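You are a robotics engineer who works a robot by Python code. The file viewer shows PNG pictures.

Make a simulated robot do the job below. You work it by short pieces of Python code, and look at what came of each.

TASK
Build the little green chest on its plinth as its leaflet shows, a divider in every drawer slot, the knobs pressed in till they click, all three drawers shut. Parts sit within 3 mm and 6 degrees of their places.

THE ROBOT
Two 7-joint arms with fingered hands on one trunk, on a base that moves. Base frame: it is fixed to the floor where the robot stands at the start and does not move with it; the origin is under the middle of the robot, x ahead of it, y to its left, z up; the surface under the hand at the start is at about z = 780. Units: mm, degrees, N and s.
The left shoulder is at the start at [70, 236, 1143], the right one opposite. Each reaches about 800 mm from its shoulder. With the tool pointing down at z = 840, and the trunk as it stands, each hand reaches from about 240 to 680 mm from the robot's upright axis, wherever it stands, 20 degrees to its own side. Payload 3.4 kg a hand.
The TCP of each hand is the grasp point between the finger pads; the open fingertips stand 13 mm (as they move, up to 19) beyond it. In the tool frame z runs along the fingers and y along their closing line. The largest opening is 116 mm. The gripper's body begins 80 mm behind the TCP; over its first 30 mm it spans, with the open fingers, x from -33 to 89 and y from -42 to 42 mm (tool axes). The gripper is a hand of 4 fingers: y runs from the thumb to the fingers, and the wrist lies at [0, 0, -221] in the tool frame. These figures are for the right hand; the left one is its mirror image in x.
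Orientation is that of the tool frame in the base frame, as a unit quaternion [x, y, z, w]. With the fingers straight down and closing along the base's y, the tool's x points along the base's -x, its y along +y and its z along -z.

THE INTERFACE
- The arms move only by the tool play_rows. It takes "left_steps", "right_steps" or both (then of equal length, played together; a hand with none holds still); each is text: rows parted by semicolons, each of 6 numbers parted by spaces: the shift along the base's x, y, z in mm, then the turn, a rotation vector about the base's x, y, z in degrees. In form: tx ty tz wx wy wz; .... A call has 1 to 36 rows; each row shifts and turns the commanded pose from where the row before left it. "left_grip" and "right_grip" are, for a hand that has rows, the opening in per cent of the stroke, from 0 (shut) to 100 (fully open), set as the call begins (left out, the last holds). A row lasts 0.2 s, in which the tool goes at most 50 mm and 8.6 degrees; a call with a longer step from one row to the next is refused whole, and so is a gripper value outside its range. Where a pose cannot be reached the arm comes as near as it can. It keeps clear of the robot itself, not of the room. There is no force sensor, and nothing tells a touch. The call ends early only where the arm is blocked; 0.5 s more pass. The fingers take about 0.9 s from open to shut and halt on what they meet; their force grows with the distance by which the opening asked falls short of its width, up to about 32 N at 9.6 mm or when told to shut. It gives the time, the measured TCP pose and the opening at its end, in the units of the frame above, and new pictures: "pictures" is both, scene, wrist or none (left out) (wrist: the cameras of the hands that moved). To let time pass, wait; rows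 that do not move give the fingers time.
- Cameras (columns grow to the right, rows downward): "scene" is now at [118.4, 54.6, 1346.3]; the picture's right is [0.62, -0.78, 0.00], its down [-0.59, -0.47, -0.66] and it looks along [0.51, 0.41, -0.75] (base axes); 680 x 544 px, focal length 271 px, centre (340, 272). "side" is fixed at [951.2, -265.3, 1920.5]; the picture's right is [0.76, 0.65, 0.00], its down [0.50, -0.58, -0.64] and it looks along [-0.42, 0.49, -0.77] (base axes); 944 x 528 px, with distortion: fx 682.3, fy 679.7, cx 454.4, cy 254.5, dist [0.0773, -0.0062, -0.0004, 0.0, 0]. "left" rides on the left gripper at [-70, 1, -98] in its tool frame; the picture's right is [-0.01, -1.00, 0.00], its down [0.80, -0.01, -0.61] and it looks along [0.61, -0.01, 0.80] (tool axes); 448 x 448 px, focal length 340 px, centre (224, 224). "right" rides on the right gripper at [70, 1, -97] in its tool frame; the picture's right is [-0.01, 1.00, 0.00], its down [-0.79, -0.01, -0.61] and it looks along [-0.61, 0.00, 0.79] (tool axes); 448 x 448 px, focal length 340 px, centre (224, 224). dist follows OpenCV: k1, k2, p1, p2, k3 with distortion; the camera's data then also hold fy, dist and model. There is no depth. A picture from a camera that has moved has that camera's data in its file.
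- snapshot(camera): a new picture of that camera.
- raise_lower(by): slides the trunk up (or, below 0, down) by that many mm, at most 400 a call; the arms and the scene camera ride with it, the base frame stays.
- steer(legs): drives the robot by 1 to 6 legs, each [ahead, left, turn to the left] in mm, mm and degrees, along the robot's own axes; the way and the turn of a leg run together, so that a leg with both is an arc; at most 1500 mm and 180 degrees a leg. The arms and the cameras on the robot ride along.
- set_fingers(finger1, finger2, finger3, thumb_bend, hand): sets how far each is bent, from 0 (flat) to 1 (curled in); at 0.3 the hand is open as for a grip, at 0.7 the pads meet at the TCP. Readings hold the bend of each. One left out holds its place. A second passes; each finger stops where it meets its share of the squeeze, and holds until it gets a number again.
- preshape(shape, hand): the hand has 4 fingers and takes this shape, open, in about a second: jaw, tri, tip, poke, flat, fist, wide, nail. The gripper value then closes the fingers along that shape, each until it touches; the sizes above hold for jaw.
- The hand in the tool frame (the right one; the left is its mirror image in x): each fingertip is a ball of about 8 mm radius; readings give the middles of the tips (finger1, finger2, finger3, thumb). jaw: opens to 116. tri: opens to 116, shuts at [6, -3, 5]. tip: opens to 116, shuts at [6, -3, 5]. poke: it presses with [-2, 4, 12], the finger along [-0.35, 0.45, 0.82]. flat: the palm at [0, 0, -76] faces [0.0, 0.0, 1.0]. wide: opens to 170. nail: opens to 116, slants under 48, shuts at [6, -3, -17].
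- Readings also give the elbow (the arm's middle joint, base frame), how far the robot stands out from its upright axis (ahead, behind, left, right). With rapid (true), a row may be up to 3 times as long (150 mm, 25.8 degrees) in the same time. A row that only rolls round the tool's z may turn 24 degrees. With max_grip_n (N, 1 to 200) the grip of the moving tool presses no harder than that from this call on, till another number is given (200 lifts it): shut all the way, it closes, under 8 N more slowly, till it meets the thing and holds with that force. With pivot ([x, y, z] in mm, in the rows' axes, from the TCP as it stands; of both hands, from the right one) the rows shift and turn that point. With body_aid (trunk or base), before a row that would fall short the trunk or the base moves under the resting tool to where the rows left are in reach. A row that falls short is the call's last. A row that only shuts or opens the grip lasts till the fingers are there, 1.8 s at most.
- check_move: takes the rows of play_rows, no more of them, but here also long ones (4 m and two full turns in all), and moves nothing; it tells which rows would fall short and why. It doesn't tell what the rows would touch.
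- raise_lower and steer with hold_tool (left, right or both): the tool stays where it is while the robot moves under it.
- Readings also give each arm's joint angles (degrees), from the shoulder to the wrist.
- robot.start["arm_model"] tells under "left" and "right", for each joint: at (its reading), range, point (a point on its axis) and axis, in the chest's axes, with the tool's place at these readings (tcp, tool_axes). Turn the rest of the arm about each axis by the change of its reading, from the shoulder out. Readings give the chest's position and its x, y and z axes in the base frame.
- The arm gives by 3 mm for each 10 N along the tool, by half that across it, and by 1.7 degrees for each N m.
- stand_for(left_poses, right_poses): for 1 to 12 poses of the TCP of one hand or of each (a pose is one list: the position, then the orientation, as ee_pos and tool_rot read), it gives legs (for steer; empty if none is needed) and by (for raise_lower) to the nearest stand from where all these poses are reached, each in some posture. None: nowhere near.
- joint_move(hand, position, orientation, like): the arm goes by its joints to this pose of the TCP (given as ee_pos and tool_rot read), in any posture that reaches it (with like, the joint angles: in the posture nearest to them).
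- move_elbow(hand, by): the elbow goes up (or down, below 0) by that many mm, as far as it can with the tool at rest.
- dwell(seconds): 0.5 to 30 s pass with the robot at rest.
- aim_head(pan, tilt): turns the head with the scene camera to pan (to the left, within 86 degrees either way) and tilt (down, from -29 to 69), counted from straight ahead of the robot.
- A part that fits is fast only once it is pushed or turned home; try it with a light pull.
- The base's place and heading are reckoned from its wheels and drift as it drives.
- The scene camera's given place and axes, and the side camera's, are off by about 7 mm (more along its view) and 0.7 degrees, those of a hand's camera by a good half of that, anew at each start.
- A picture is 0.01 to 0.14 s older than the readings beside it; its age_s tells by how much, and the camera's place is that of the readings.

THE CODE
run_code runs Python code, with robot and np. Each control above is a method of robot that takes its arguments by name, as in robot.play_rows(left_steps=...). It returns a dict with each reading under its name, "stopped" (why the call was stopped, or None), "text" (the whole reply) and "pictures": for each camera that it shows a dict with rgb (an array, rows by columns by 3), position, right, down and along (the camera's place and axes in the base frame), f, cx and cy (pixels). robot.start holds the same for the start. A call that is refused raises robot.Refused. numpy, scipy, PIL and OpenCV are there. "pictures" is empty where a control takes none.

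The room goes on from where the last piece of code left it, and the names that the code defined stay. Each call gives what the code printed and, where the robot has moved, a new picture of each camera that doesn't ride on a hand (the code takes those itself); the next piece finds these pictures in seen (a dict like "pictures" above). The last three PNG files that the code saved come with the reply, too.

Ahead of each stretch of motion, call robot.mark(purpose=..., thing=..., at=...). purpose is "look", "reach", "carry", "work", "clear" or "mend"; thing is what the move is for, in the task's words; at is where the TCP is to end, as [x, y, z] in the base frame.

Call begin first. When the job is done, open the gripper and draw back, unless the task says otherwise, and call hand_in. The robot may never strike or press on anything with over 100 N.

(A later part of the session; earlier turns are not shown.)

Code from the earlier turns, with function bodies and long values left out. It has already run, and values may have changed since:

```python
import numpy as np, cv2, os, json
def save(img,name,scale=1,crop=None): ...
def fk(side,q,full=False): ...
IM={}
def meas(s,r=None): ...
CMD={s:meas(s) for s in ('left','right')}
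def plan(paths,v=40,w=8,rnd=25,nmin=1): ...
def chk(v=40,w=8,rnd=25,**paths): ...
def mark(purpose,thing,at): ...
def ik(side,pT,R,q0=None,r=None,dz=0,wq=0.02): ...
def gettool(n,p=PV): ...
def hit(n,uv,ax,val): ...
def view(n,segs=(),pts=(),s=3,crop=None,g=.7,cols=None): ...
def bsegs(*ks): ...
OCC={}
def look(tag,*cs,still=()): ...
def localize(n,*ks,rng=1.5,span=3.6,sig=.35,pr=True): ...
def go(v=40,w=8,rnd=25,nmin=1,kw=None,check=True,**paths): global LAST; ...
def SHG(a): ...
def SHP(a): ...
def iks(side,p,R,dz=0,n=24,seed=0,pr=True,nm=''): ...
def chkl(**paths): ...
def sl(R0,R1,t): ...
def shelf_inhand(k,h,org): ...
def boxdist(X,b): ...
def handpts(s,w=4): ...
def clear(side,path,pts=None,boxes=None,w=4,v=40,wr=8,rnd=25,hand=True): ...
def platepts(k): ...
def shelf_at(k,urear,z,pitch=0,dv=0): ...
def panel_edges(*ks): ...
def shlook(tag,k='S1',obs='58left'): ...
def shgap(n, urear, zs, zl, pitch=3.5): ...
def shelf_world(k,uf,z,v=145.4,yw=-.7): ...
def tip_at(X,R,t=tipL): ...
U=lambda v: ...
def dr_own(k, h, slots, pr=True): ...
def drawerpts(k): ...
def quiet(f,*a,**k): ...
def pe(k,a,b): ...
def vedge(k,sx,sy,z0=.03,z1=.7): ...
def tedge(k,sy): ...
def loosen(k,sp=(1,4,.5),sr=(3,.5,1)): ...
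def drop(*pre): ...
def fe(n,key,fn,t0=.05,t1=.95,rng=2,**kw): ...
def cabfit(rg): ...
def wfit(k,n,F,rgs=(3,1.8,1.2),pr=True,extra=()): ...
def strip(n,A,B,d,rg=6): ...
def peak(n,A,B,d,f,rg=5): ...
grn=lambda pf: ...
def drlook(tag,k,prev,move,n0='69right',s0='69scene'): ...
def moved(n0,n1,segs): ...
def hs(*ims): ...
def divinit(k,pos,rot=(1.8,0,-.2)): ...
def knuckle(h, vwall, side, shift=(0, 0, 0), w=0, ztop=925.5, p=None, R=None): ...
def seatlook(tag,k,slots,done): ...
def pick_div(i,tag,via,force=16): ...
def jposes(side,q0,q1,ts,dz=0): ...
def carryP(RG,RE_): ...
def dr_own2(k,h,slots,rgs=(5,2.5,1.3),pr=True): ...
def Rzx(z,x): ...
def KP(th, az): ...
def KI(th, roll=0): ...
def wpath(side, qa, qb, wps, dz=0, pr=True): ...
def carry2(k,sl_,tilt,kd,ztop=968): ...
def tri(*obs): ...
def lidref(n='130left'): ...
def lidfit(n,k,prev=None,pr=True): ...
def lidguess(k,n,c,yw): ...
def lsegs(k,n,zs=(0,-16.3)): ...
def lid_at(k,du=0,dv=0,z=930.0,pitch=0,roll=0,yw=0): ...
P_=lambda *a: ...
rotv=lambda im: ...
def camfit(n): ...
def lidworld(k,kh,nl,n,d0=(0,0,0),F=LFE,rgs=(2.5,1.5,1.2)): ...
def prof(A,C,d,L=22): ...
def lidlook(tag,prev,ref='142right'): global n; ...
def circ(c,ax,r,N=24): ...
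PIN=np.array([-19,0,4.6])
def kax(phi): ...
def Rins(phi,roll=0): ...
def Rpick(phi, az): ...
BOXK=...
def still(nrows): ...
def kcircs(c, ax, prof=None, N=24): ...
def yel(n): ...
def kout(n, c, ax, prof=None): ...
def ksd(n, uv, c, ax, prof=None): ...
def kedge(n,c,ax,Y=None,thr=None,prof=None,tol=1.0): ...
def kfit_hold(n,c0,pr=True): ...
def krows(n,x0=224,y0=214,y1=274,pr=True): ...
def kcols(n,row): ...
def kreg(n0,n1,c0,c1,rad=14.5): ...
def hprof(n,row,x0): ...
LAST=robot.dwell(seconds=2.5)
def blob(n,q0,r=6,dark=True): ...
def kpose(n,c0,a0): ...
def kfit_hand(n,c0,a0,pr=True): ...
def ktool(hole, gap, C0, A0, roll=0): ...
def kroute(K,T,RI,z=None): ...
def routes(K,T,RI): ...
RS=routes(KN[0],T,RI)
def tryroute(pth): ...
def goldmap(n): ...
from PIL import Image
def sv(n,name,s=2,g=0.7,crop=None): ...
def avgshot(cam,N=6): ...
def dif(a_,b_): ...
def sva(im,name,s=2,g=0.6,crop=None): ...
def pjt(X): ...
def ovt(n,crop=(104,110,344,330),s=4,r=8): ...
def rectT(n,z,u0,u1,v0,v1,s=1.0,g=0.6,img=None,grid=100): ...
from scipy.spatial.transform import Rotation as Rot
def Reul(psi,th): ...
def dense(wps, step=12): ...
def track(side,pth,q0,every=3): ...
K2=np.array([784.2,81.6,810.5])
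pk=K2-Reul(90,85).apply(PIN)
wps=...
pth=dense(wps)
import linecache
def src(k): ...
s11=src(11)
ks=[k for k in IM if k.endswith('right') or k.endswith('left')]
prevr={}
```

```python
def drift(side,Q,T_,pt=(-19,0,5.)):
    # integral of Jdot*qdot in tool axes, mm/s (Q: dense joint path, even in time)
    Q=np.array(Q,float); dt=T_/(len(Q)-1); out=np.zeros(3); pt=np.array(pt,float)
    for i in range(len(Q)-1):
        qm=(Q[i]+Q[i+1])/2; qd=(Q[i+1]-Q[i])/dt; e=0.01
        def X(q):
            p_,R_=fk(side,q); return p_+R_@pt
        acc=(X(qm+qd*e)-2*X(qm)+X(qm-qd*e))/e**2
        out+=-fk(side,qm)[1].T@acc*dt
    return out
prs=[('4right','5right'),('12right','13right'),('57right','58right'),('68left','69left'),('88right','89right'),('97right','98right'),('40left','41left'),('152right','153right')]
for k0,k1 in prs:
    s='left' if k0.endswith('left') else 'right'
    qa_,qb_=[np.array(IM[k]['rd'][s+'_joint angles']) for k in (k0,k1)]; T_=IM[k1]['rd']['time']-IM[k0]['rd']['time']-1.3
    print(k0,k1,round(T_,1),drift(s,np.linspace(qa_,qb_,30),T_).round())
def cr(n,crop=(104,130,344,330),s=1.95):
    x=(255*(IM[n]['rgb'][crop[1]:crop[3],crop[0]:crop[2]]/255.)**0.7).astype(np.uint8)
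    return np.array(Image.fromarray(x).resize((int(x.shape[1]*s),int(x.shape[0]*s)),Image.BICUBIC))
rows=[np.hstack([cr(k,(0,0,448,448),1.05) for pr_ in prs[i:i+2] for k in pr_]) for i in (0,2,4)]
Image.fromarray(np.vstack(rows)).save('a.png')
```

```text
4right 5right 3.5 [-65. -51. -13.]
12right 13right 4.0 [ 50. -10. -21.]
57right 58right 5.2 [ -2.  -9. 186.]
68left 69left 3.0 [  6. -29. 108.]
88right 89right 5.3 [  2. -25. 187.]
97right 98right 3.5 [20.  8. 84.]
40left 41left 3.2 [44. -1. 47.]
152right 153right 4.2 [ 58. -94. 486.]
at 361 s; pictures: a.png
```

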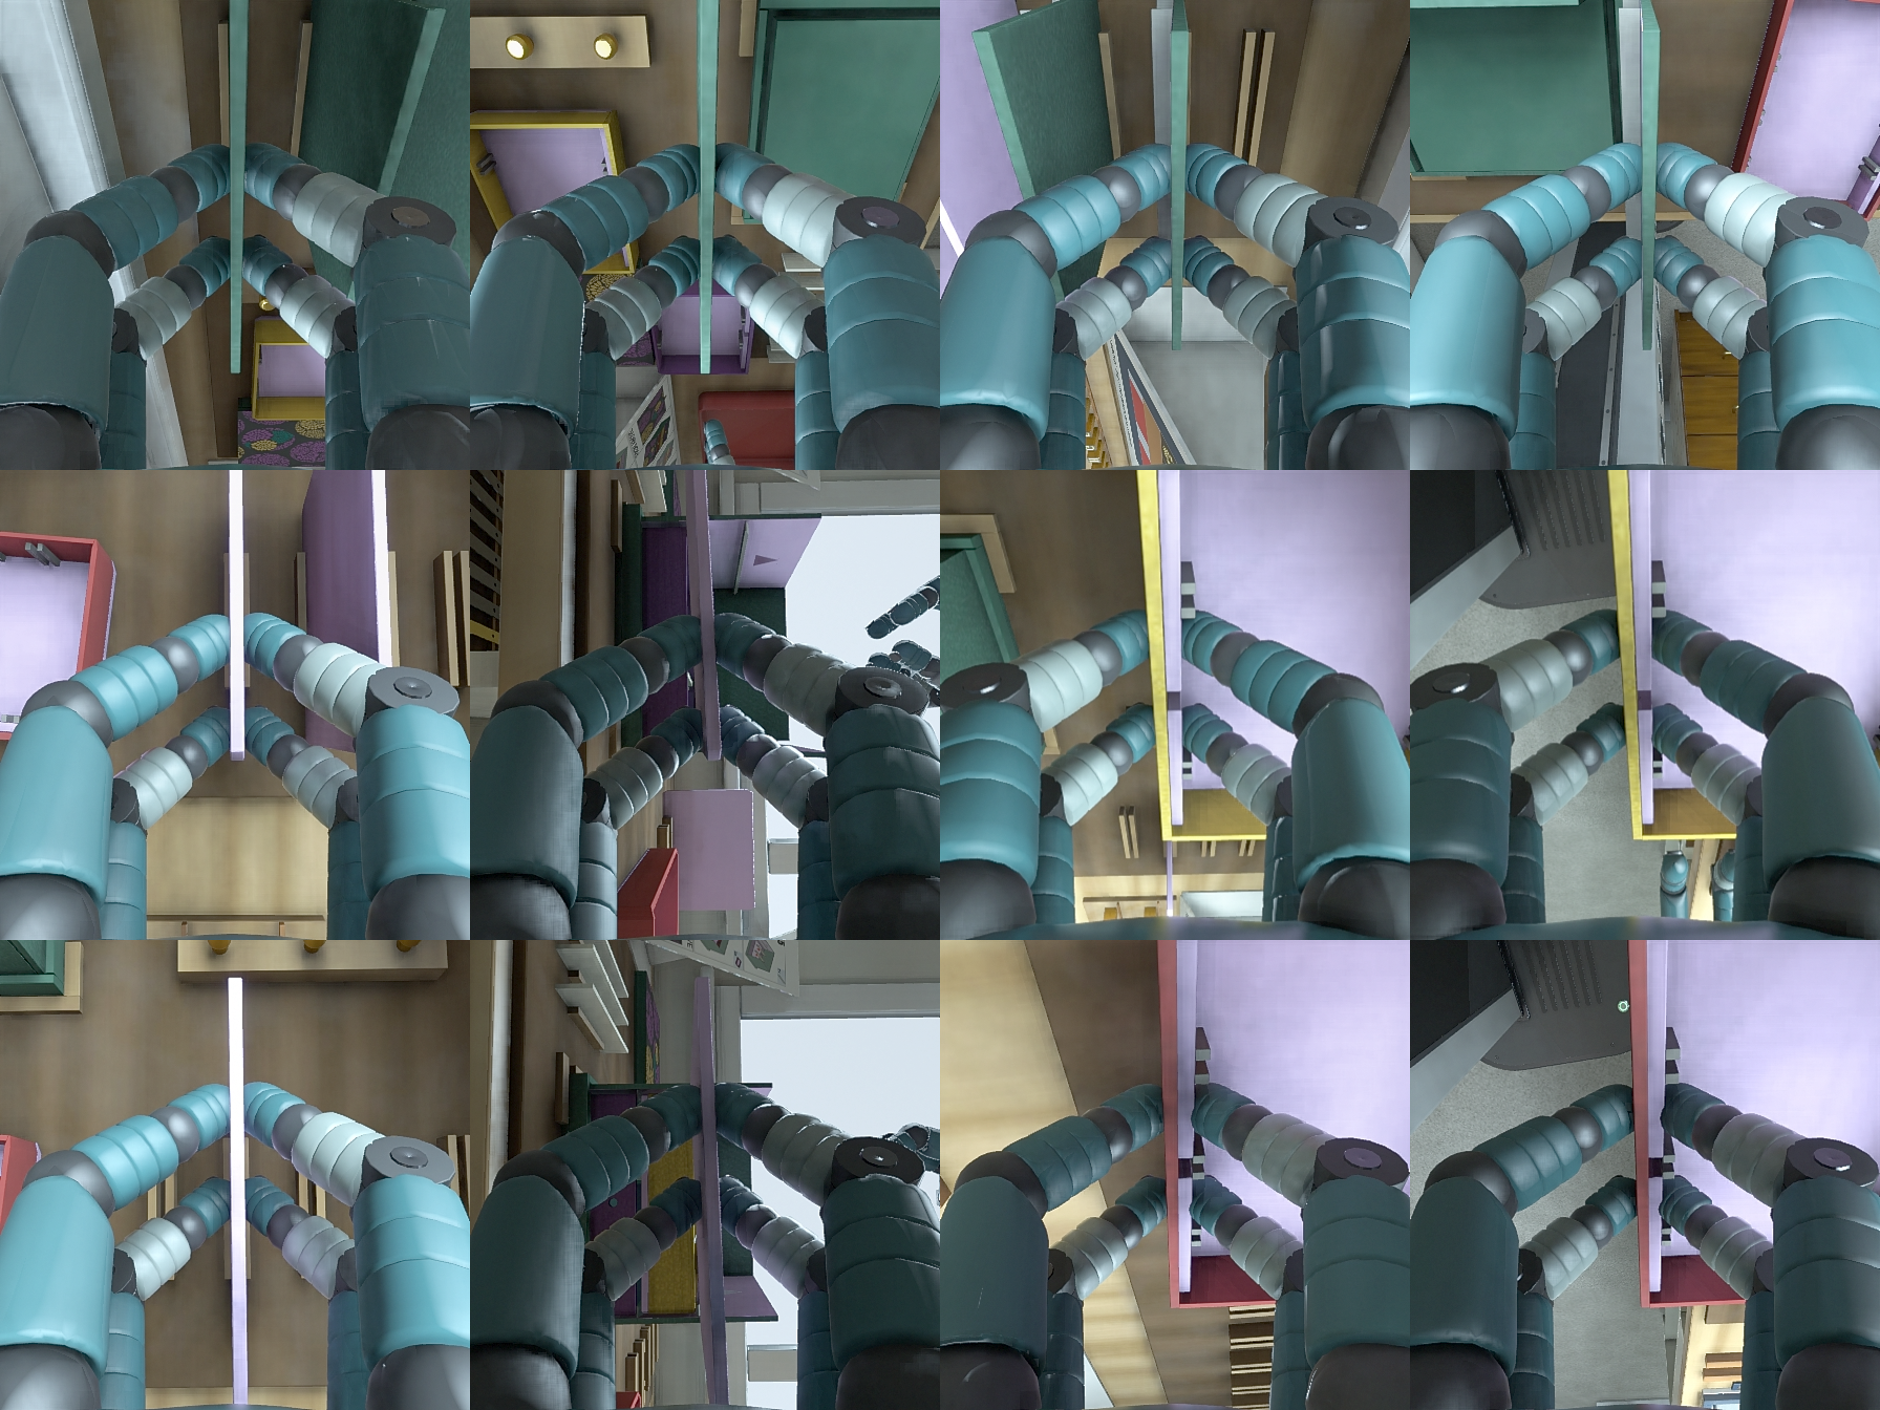

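```python
def ang(z): z=np.array(z,float);z/=np.linalg.norm(z);return np.degrees(np.arctan2(z[1],z[0])),np.degrees(np.arcsin(-z[2]))
for nm in ('back','A'):
    print(nm,[(p_.round().tolist(),np.round(ang(R_.apply([0,0,1]))).tolist()) for p_,R_ in RS[nm]])
pk=K2-Reul(90,85).apply(PIN)
cands={}
for i,(a1,a2,a3,a4) in enumerate([((24,0),(47,7),(50,23),(46,44)),((28,2),(55,14),(54,32),(50,45)),((20,0),(40,10),(42,28),(42,48)),((20,0),(35,14),(35,32),(38,50)),((24,0),(50,14),(60,30),(60,50)),((15,0),(30,8),(32,25),(35,45))]):
    cands[i]=[(P_(466,135,839),Reul(3,-5)),(P_(455,95,843),Reul(*a1)),(P_(490,12,846),Reul(*a2)),(P_(590,-22,848),Reul(*a3)),(P_(680,-15,856),Reul(*a4)),(P_(752,50,862),Reul(66,68)),(P_(pk[0],pk[1],850),Reul(90,85)),(P_(pk[0],pk[1],838),Reul(90,85))]
    print(i,*tryroute(cands[i]))
```

```text
back [([730.0, 98.0, 852.0], [93.0, 85.0]), ([732.0, 45.0, 876.0], [57.0, 54.0]), ([675.0, -25.0, 880.0], [48.0, 40.0]), ([585.0, -42.0, 876.0], [54.0, 32.0]), ([490.0, -5.0, 862.0], [59.0, 14.0]), ([447.0, 95.0, 847.0], [29.0, 2.0]), ([463.0, 143.0, 839.0], [-1.0, -5.0]), ([477.0, 146.0, 839.0], [-1.0, -5.0])]
A [([730.0, 98.0, 852.0], [93.0, 85.0]), ([732.0, 45.0, 868.0], [50.0, 67.0]), ([680.0, -25.0, 858.0], [46.0, 43.0]), ([590.0, -30.0, 846.0], [50.0, 23.0]), ([485.0, 15.0, 845.0], [47.0, 7.0]), ([447.0, 100.0, 844.0], [22.0, -0.0]), ([463.0, 143.0, 839.0], [-1.0, -5.0]), ([477.0, 146.0, 839.0], [-1.0, -5.0])]
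0 22 right hand would fall short: row 19, 20, 21, 22 (row 19: joint 1, 2 at its end (1 is at the shoulder); short by 16.0 mm and 8.0 degrees; another posture of the arm reaches the last pose; with body_aid the robot looks for a place from which the rows are in reach)
1 22 every row is in reach | -45: every row is in reach | +45: every row is in reach
2 21 right hand would fall short: row 18, 19, 20, 21 (row 18: joint 1, 2 at its end (1 is at the shoulder); short by 16.0 mm and 8.0 degrees; another posture of the arm reaches the last pose; with body_aid the robot looks for a place from which the rows are in reach)
3 21 right hand would fall short: row 14, 15, 16, 21 (row 14: joint 2, 5 at its end (1 is at the shoulder); short by 14.0 mm and 4.0 degrees; another posture of the arm reaches the last pose; with body_aid the robot looks for a place from which the rows are in reach)
4 21 right hand would fall short: row 15, 16, 17, 18, 19, 20 (row 15: joint 2, 7 at its end (1 is at the shoulder); short by 17.0 mm and 4.0 degrees; another posture of the arm reaches the last pose; with body_aid the robot looks for a place from which the rows are in reach)
5 20 right hand would fall short: row 13, 14, 15, 16, 17 (row 13: joint 2, 5 at its end (1 is at the shoulder); short by 6.0 mm and 2.0 degrees; another posture of the arm reaches the last pose; with body_aid the robot looks for a place from which the rows are in reach)
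at 361 s; pictures: scene, side
```

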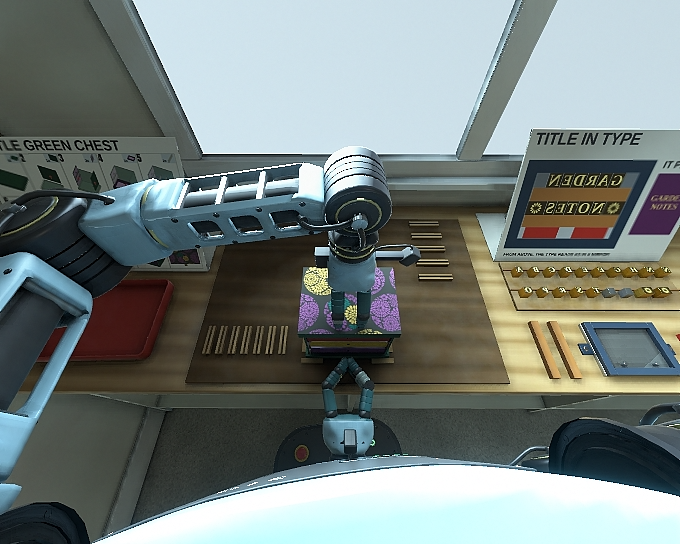

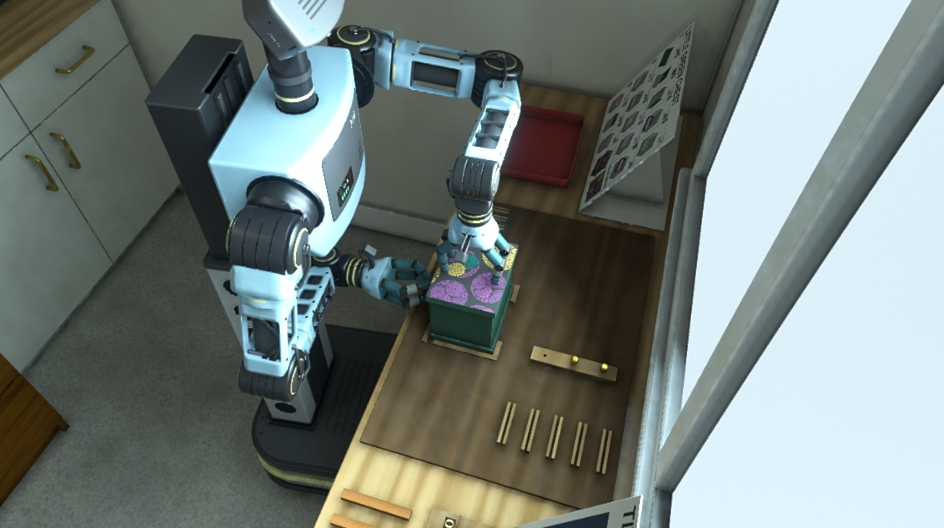

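```python
pth=cands[1][:-2]+[(P_(pk[0],pk[1]-2,856),Reul(90,85)),(P_(pk[0],pk[1],840),Reul(90,85))]
clear('right',pth,w=13,boxes=BOXK)
print(tryroute(pth))
out,nr,smp=plan({'right':pth}); q=np.array(LAST['right_joint angles'],float)
for p_,R_ in zip(*smp['right']):
    q,e,el=ik('right',p_,R_,q0=q,wq=.05); print(p_.round(),q.round(),round(e,1),el.round())
```

```text
22 rows {'cab': [(11, 6.5)], 'mat': [(19, 0.0)], 'hold': [(9, 22.0)], 'racks': [(32, 13.5)], 'stopR': [(22, 6.3)], 'stopL': [(26, 0.0)]}
(22, 'every row is in reach | -45: every row is in reach | +45: every row is in reach')
[477. 146. 839.] [ -5.  20. -89. 101.  82.  98.   9.] 0.0 [ 294. -144.  898.]
[469. 138. 839.] [ -5.  24. -91. 103.  81.  97.  10.] 0.0 [ 295. -160.  903.]
[464. 127. 840.] [ -4.  30. -93. 109.  81.  94.  11.] 0.0 [ 302. -188.  914.]
[461. 115. 841.] [ -3.  39. -96. 115.  82.  88.  13.] 0.0 [ 313. -224.  933.]
[458. 103. 842.] [ -0.  48. -98. 121.  82.  82.  16.] 0.0 [ 326. -256.  958.]
[459.  88. 843.] [   3.   57. -100.  126.   81.   74.   21.] 0.0 [ 338. -286.  991.]
[467.  66. 844.] [   7.   68. -101.  130.   80.   65.   28.] 0.0 [ 347. -315. 1037.]
[476.  44. 845.] [  11.   79. -100.  133.   76.   55.   38.] 0.0 [ 350. -334. 1084.]
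[487.  23. 846.] [ 14.  88. -97. 133.  68.  45.  51.] 0.0 [ 346. -344. 1126.]
[511.   5. 846.] [ 18.  95. -92. 134.  65.  36.  62.] 0.0 [ 342. -347. 1156.]
[548.  -8. 847.] [ 22.  98. -86. 135.  70.  23.  66.] 0.0 [ 340. -347. 1171.]
[586. -19. 848.] [ 27.  98. -80. 134.  74.  10.  71.] 0.0 [ 341. -347. 1174.]
[625. -19. 851.] [ 41.  94. -83. 132.  55.  -5.  96.] 0.8 [ 349. -346. 1158.]
[664. -16. 855.] [ 46.  88. -79. 128.  64. -18.  94.] 0.1 [ 372. -340. 1140.]
[692.  -4. 857.] [ 52.  80. -77. 123.  71. -32.  89.] 0.0 [ 404. -328. 1121.]
[712.  14. 859.] [ 57.  71. -76. 116.  76. -45.  84.] 0.0 [ 439. -309. 1105.]
[732.  32. 860.] [ 62.  61. -76. 108.  79. -56.  79.] 0.0 [ 476. -281. 1096.]
[751.  51. 861.] [ 67.  51. -78.  98.  81. -65.  75.] 0.0 [ 511. -246. 1093.]
[761.  63. 860.] [ 70.  45. -79.  91.  81. -71.  68.] 0.0 [ 531. -221. 1094.]
[769.  76. 859.] [ 72.  38. -81.  84.  82. -75.  62.] 0.0 [ 548. -192. 1097.]
[778.  89. 857.] [ 75.  31. -82.  76.  81. -79.  55.] 0.0 [ 562. -161. 1101.]
[783.  97. 853.] [ 76.  26. -84.  70.  81. -82.  50.] 0.0 [ 569. -137. 1103.]
[784. 100. 840.] [ 75.  25. -84.  68.  81. -80.  50.] 0.0 [ 569. -132. 1097.]
at 361 s; pictures: scene, side
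```

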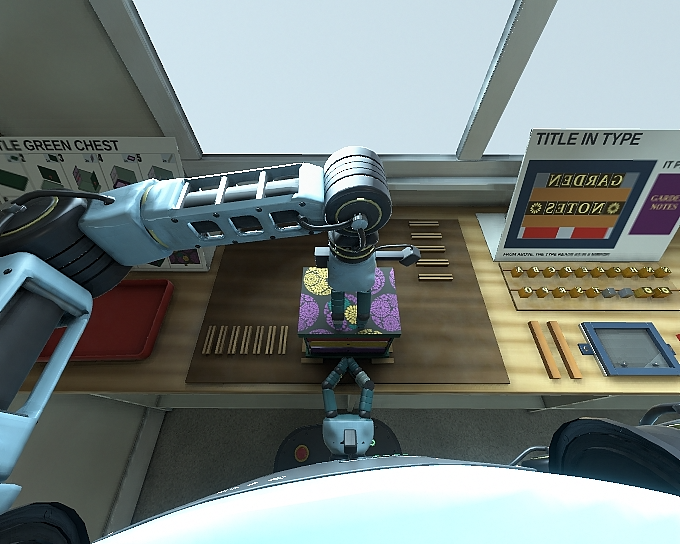

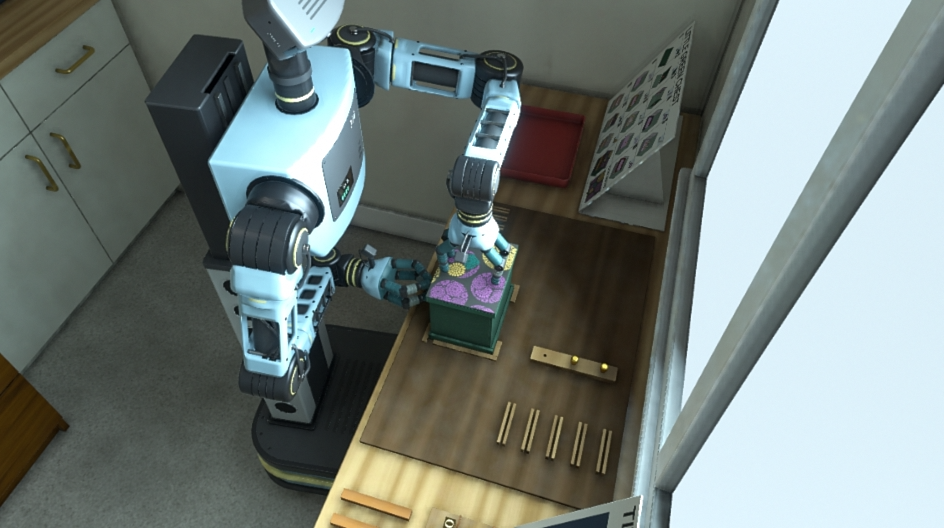

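```python
pth[1]=(P_(451,93,843),Reul(28,2)); pth[2]=(P_(486,6,846),Reul(55,14))
clear('right',pth,w=13,boxes=BOXK); t_=tryroute(pth); print(t_)
assert t_[1].startswith('every')
mark('reach','knob',pk)
go(right=pth,kw=dict(right_grip=21))
look('154','right','scene','side')
save(view('154scene',s=2.7,g=.6),'a.png');save(view('154side',s=2,g=.6),'b.png');save(view('154right',s=3),'c.png')
```

```text
22 rows {'cab': [(11, 0.0)], 'mat': [(19, 0.0)], 'hold': [(9, 22.0)], 'racks': [(32, 13.5)], 'stopR': [(23, 6.3)], 'stopL': [(26, 0.0)]}
(22, 'every row is in reach | -45: every row is in reach | +45: every row is in reach')
right [783.2 100.6 840.6] err [-1.   0.5  0.6] rot [ 0.2 -0.2  0. ] w 23.1 q [  93   24 -115   71  104  -65   50]
at 368 s; pictures: scene, side, a.png, b.png, c.png
```

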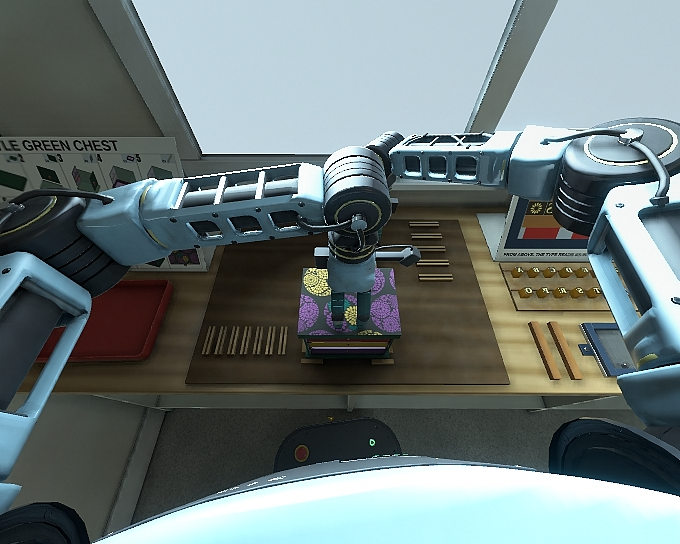

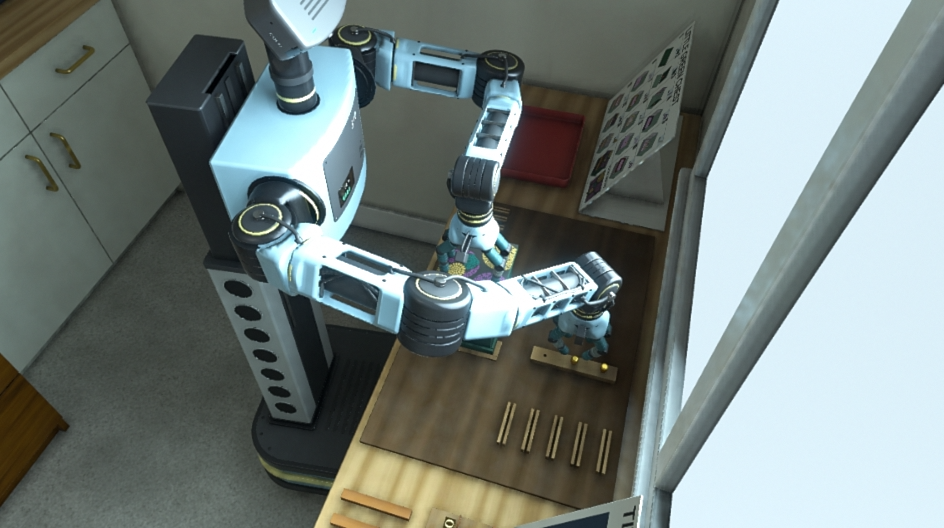

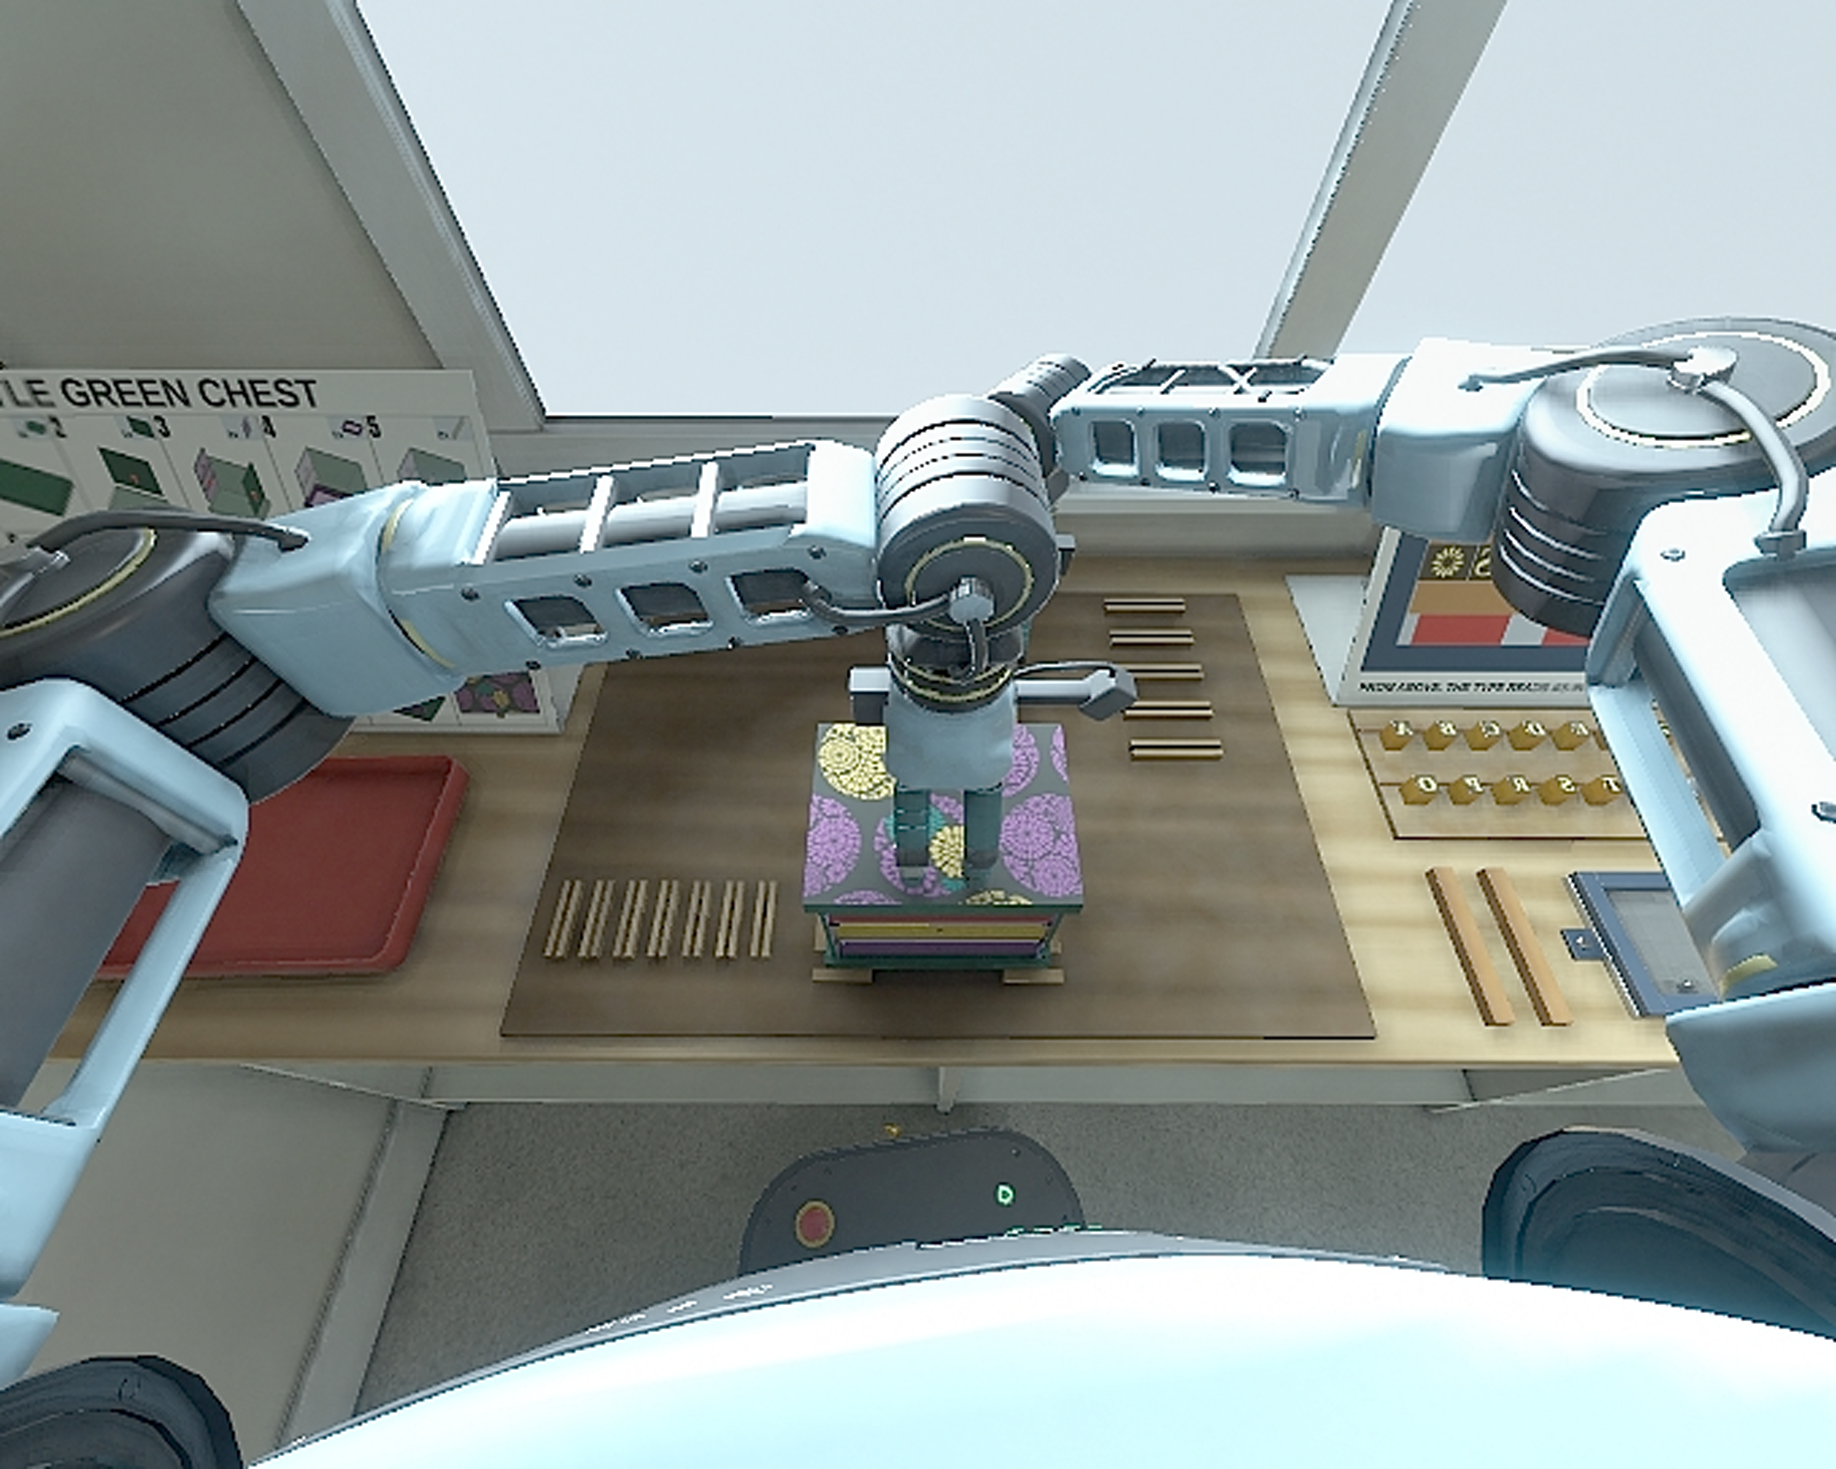

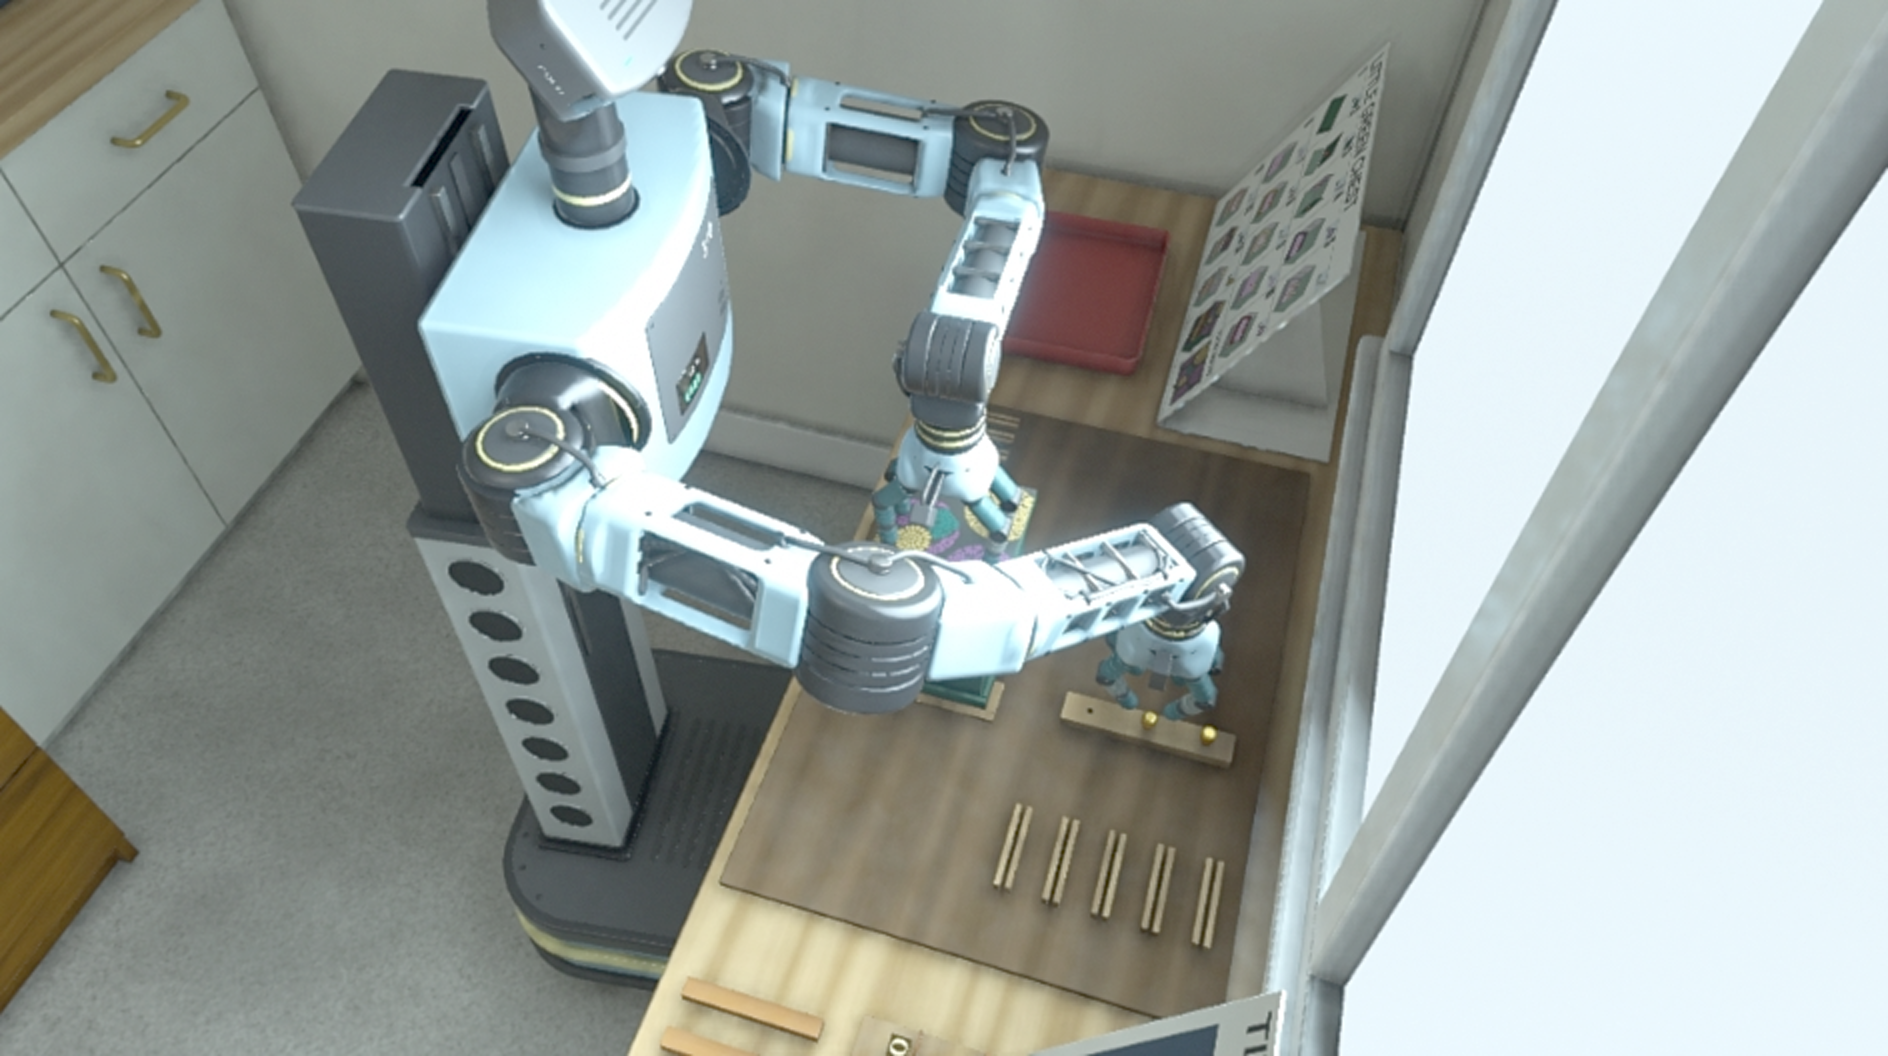

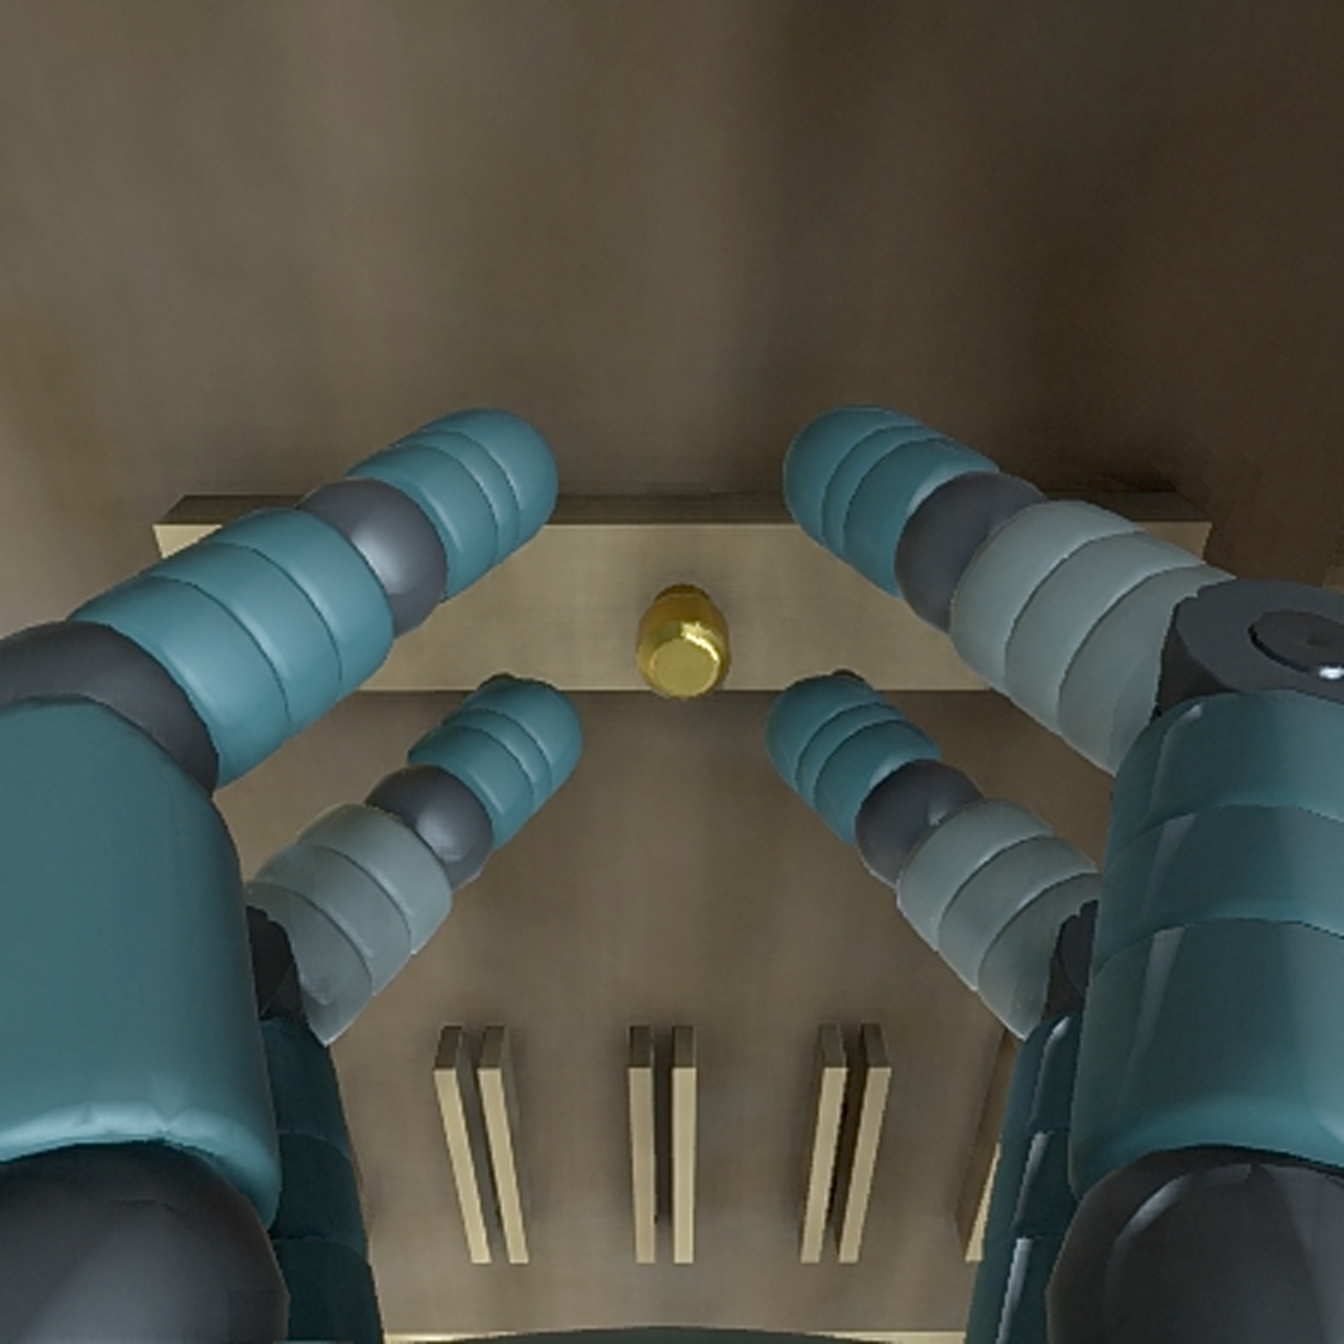

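```python
print(hit('154scene',[330,418.6],'z',7))
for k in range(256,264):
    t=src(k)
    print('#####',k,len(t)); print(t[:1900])
```

```text
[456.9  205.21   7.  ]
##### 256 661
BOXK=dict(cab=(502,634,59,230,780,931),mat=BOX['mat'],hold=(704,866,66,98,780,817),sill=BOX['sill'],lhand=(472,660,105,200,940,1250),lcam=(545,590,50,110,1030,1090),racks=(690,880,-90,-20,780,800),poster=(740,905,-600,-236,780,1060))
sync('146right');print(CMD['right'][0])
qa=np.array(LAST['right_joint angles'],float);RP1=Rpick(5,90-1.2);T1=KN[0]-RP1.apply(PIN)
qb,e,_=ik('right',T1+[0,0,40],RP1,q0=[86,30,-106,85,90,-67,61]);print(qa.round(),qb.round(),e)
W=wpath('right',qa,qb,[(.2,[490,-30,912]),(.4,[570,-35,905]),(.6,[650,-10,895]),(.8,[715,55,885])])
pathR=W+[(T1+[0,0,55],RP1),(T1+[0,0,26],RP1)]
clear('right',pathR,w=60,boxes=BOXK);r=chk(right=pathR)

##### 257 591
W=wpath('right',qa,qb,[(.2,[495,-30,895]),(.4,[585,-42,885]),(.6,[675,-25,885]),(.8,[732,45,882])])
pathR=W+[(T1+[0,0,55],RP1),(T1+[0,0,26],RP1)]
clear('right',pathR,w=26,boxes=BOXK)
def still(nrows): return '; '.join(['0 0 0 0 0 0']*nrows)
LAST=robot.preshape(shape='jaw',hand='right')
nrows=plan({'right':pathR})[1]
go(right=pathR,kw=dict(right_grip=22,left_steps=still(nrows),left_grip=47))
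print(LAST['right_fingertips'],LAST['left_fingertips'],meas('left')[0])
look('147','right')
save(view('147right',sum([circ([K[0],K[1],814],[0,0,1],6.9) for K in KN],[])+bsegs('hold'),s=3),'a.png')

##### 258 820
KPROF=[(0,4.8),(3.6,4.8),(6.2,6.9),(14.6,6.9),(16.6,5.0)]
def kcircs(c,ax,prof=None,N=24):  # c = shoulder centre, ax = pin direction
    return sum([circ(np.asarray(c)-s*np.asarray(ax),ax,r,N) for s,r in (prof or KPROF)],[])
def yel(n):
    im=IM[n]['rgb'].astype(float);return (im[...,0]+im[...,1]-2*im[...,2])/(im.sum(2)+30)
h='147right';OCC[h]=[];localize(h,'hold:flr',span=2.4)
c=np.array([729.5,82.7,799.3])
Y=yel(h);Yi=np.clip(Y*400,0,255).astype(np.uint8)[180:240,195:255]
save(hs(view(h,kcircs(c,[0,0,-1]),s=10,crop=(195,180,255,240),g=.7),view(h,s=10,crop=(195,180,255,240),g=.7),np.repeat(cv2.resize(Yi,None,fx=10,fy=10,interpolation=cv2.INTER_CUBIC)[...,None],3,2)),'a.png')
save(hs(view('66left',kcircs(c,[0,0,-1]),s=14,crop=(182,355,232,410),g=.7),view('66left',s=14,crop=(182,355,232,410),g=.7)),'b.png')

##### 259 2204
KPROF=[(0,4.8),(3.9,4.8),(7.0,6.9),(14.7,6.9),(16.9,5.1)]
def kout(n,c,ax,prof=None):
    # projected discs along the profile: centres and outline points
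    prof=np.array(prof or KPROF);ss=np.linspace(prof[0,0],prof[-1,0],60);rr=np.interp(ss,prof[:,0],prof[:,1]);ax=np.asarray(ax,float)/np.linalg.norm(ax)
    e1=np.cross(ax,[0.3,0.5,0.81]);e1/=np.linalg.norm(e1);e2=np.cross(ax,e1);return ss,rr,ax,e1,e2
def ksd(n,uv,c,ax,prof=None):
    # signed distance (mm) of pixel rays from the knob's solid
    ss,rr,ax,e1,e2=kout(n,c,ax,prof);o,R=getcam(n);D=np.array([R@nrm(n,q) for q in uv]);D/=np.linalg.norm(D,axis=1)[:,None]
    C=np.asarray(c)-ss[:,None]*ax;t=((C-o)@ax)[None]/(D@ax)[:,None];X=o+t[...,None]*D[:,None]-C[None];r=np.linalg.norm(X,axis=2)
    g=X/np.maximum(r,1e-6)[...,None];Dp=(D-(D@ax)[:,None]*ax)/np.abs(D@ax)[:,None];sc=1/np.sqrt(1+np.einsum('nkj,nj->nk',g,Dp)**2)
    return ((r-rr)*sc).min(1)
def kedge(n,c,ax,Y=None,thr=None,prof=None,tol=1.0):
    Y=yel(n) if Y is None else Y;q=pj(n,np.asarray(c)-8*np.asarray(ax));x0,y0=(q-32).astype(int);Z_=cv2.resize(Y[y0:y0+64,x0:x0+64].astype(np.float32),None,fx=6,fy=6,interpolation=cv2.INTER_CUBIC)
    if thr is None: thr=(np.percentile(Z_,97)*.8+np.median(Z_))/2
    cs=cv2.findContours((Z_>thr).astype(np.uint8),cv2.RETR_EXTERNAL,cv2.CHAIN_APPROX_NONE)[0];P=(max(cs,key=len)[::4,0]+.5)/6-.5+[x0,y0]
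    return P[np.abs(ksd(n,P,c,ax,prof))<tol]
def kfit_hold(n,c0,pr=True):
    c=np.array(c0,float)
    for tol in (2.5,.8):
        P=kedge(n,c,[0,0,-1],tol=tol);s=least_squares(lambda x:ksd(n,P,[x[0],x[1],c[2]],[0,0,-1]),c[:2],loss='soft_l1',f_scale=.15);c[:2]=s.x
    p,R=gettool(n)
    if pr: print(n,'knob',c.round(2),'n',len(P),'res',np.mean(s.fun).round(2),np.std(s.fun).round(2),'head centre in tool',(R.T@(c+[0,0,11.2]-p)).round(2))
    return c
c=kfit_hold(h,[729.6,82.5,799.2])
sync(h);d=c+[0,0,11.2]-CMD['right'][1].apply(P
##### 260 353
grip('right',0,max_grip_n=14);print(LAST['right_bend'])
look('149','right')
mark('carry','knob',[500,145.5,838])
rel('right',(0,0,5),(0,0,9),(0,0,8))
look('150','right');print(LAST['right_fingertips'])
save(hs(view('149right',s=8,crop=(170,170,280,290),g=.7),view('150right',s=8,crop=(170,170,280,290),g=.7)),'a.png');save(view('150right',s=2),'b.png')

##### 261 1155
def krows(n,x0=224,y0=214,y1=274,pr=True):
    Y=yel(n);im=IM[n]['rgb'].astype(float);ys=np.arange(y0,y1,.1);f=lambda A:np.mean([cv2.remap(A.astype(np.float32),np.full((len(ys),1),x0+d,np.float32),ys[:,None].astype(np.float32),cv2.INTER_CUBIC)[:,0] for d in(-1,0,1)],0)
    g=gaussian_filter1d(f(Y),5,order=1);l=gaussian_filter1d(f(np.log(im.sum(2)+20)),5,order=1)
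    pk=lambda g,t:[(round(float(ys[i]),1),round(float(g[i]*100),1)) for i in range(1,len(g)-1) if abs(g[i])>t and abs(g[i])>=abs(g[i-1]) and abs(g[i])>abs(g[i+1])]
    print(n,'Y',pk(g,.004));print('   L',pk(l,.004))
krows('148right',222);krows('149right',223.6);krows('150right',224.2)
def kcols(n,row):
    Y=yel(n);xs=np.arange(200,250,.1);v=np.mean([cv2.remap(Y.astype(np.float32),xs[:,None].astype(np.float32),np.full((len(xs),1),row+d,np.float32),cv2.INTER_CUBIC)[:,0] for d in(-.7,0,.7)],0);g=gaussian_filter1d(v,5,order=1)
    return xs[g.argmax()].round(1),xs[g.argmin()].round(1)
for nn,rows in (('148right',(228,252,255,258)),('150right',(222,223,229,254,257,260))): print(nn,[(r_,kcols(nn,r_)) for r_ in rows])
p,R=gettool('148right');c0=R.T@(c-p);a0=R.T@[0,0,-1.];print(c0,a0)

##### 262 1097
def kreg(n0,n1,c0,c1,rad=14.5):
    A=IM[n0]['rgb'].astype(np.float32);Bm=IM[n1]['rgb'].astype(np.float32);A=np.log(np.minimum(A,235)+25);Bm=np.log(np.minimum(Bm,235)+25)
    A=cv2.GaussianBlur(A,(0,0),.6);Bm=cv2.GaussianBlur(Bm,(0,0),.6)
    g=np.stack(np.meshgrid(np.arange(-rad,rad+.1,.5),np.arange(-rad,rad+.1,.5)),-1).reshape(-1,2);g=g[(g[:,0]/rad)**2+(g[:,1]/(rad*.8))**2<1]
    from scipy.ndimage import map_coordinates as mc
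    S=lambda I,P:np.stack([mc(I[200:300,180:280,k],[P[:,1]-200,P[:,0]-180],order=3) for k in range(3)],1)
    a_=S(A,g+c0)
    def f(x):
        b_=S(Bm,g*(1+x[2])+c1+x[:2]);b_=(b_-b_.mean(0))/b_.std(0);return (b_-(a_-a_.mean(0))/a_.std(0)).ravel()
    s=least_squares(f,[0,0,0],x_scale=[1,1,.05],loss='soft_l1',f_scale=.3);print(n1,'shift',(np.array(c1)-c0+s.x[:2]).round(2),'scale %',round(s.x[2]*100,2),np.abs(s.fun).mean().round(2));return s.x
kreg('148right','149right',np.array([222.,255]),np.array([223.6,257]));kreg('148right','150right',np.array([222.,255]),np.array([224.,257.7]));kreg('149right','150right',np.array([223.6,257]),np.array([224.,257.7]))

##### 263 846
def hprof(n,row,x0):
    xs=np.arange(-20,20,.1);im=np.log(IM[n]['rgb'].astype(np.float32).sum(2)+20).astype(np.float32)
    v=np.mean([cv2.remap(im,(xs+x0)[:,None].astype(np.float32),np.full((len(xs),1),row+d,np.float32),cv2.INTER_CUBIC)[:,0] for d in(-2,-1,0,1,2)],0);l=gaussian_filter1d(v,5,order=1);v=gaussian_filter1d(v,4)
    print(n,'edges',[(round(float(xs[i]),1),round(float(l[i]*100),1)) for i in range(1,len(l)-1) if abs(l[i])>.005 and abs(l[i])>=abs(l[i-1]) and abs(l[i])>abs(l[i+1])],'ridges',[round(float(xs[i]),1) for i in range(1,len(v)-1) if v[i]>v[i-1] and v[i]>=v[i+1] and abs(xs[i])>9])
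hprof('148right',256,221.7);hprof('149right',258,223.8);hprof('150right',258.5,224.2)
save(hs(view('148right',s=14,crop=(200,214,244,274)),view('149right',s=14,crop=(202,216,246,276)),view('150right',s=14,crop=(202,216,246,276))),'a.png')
at 368 s; pictures: none, as the robot has not moved
```

```python
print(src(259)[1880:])
nn='154right';OCC[nn]=[];localize(nn,'hold:flr',span=2.4)
c2=kfit_hold(nn,[784.2,81.6,799.2])
print(gettool(nn)[0],meas('right')[0],CMD['right'][0])
for k in ('147right','148right'): kfit_hold(k,[729.6,82.5,799.2])
save(hs(view(nn,kcircs(c2,[0,0,-1]),s=10,crop=(195,180,260,245),g=.7),view(nn,s=10,crop=(195,180,260,245),g=.7)),'a.png')
save(view(nn,bsegs('hold'),s=3),'b.png')
```

```text
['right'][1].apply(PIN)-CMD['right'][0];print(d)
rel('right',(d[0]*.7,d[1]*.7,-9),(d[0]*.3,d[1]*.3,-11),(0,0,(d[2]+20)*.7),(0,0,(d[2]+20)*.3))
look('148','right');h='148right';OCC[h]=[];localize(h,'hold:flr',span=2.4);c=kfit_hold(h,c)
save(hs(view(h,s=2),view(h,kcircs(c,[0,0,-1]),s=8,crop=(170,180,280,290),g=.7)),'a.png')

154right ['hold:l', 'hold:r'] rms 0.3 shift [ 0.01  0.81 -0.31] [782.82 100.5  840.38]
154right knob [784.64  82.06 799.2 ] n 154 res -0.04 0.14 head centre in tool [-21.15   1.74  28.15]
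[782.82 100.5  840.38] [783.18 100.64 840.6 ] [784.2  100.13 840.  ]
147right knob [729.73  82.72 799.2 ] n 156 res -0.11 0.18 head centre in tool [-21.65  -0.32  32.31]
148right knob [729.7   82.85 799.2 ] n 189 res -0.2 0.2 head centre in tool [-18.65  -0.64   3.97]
at 368 s; pictures: a.png, b.png
```

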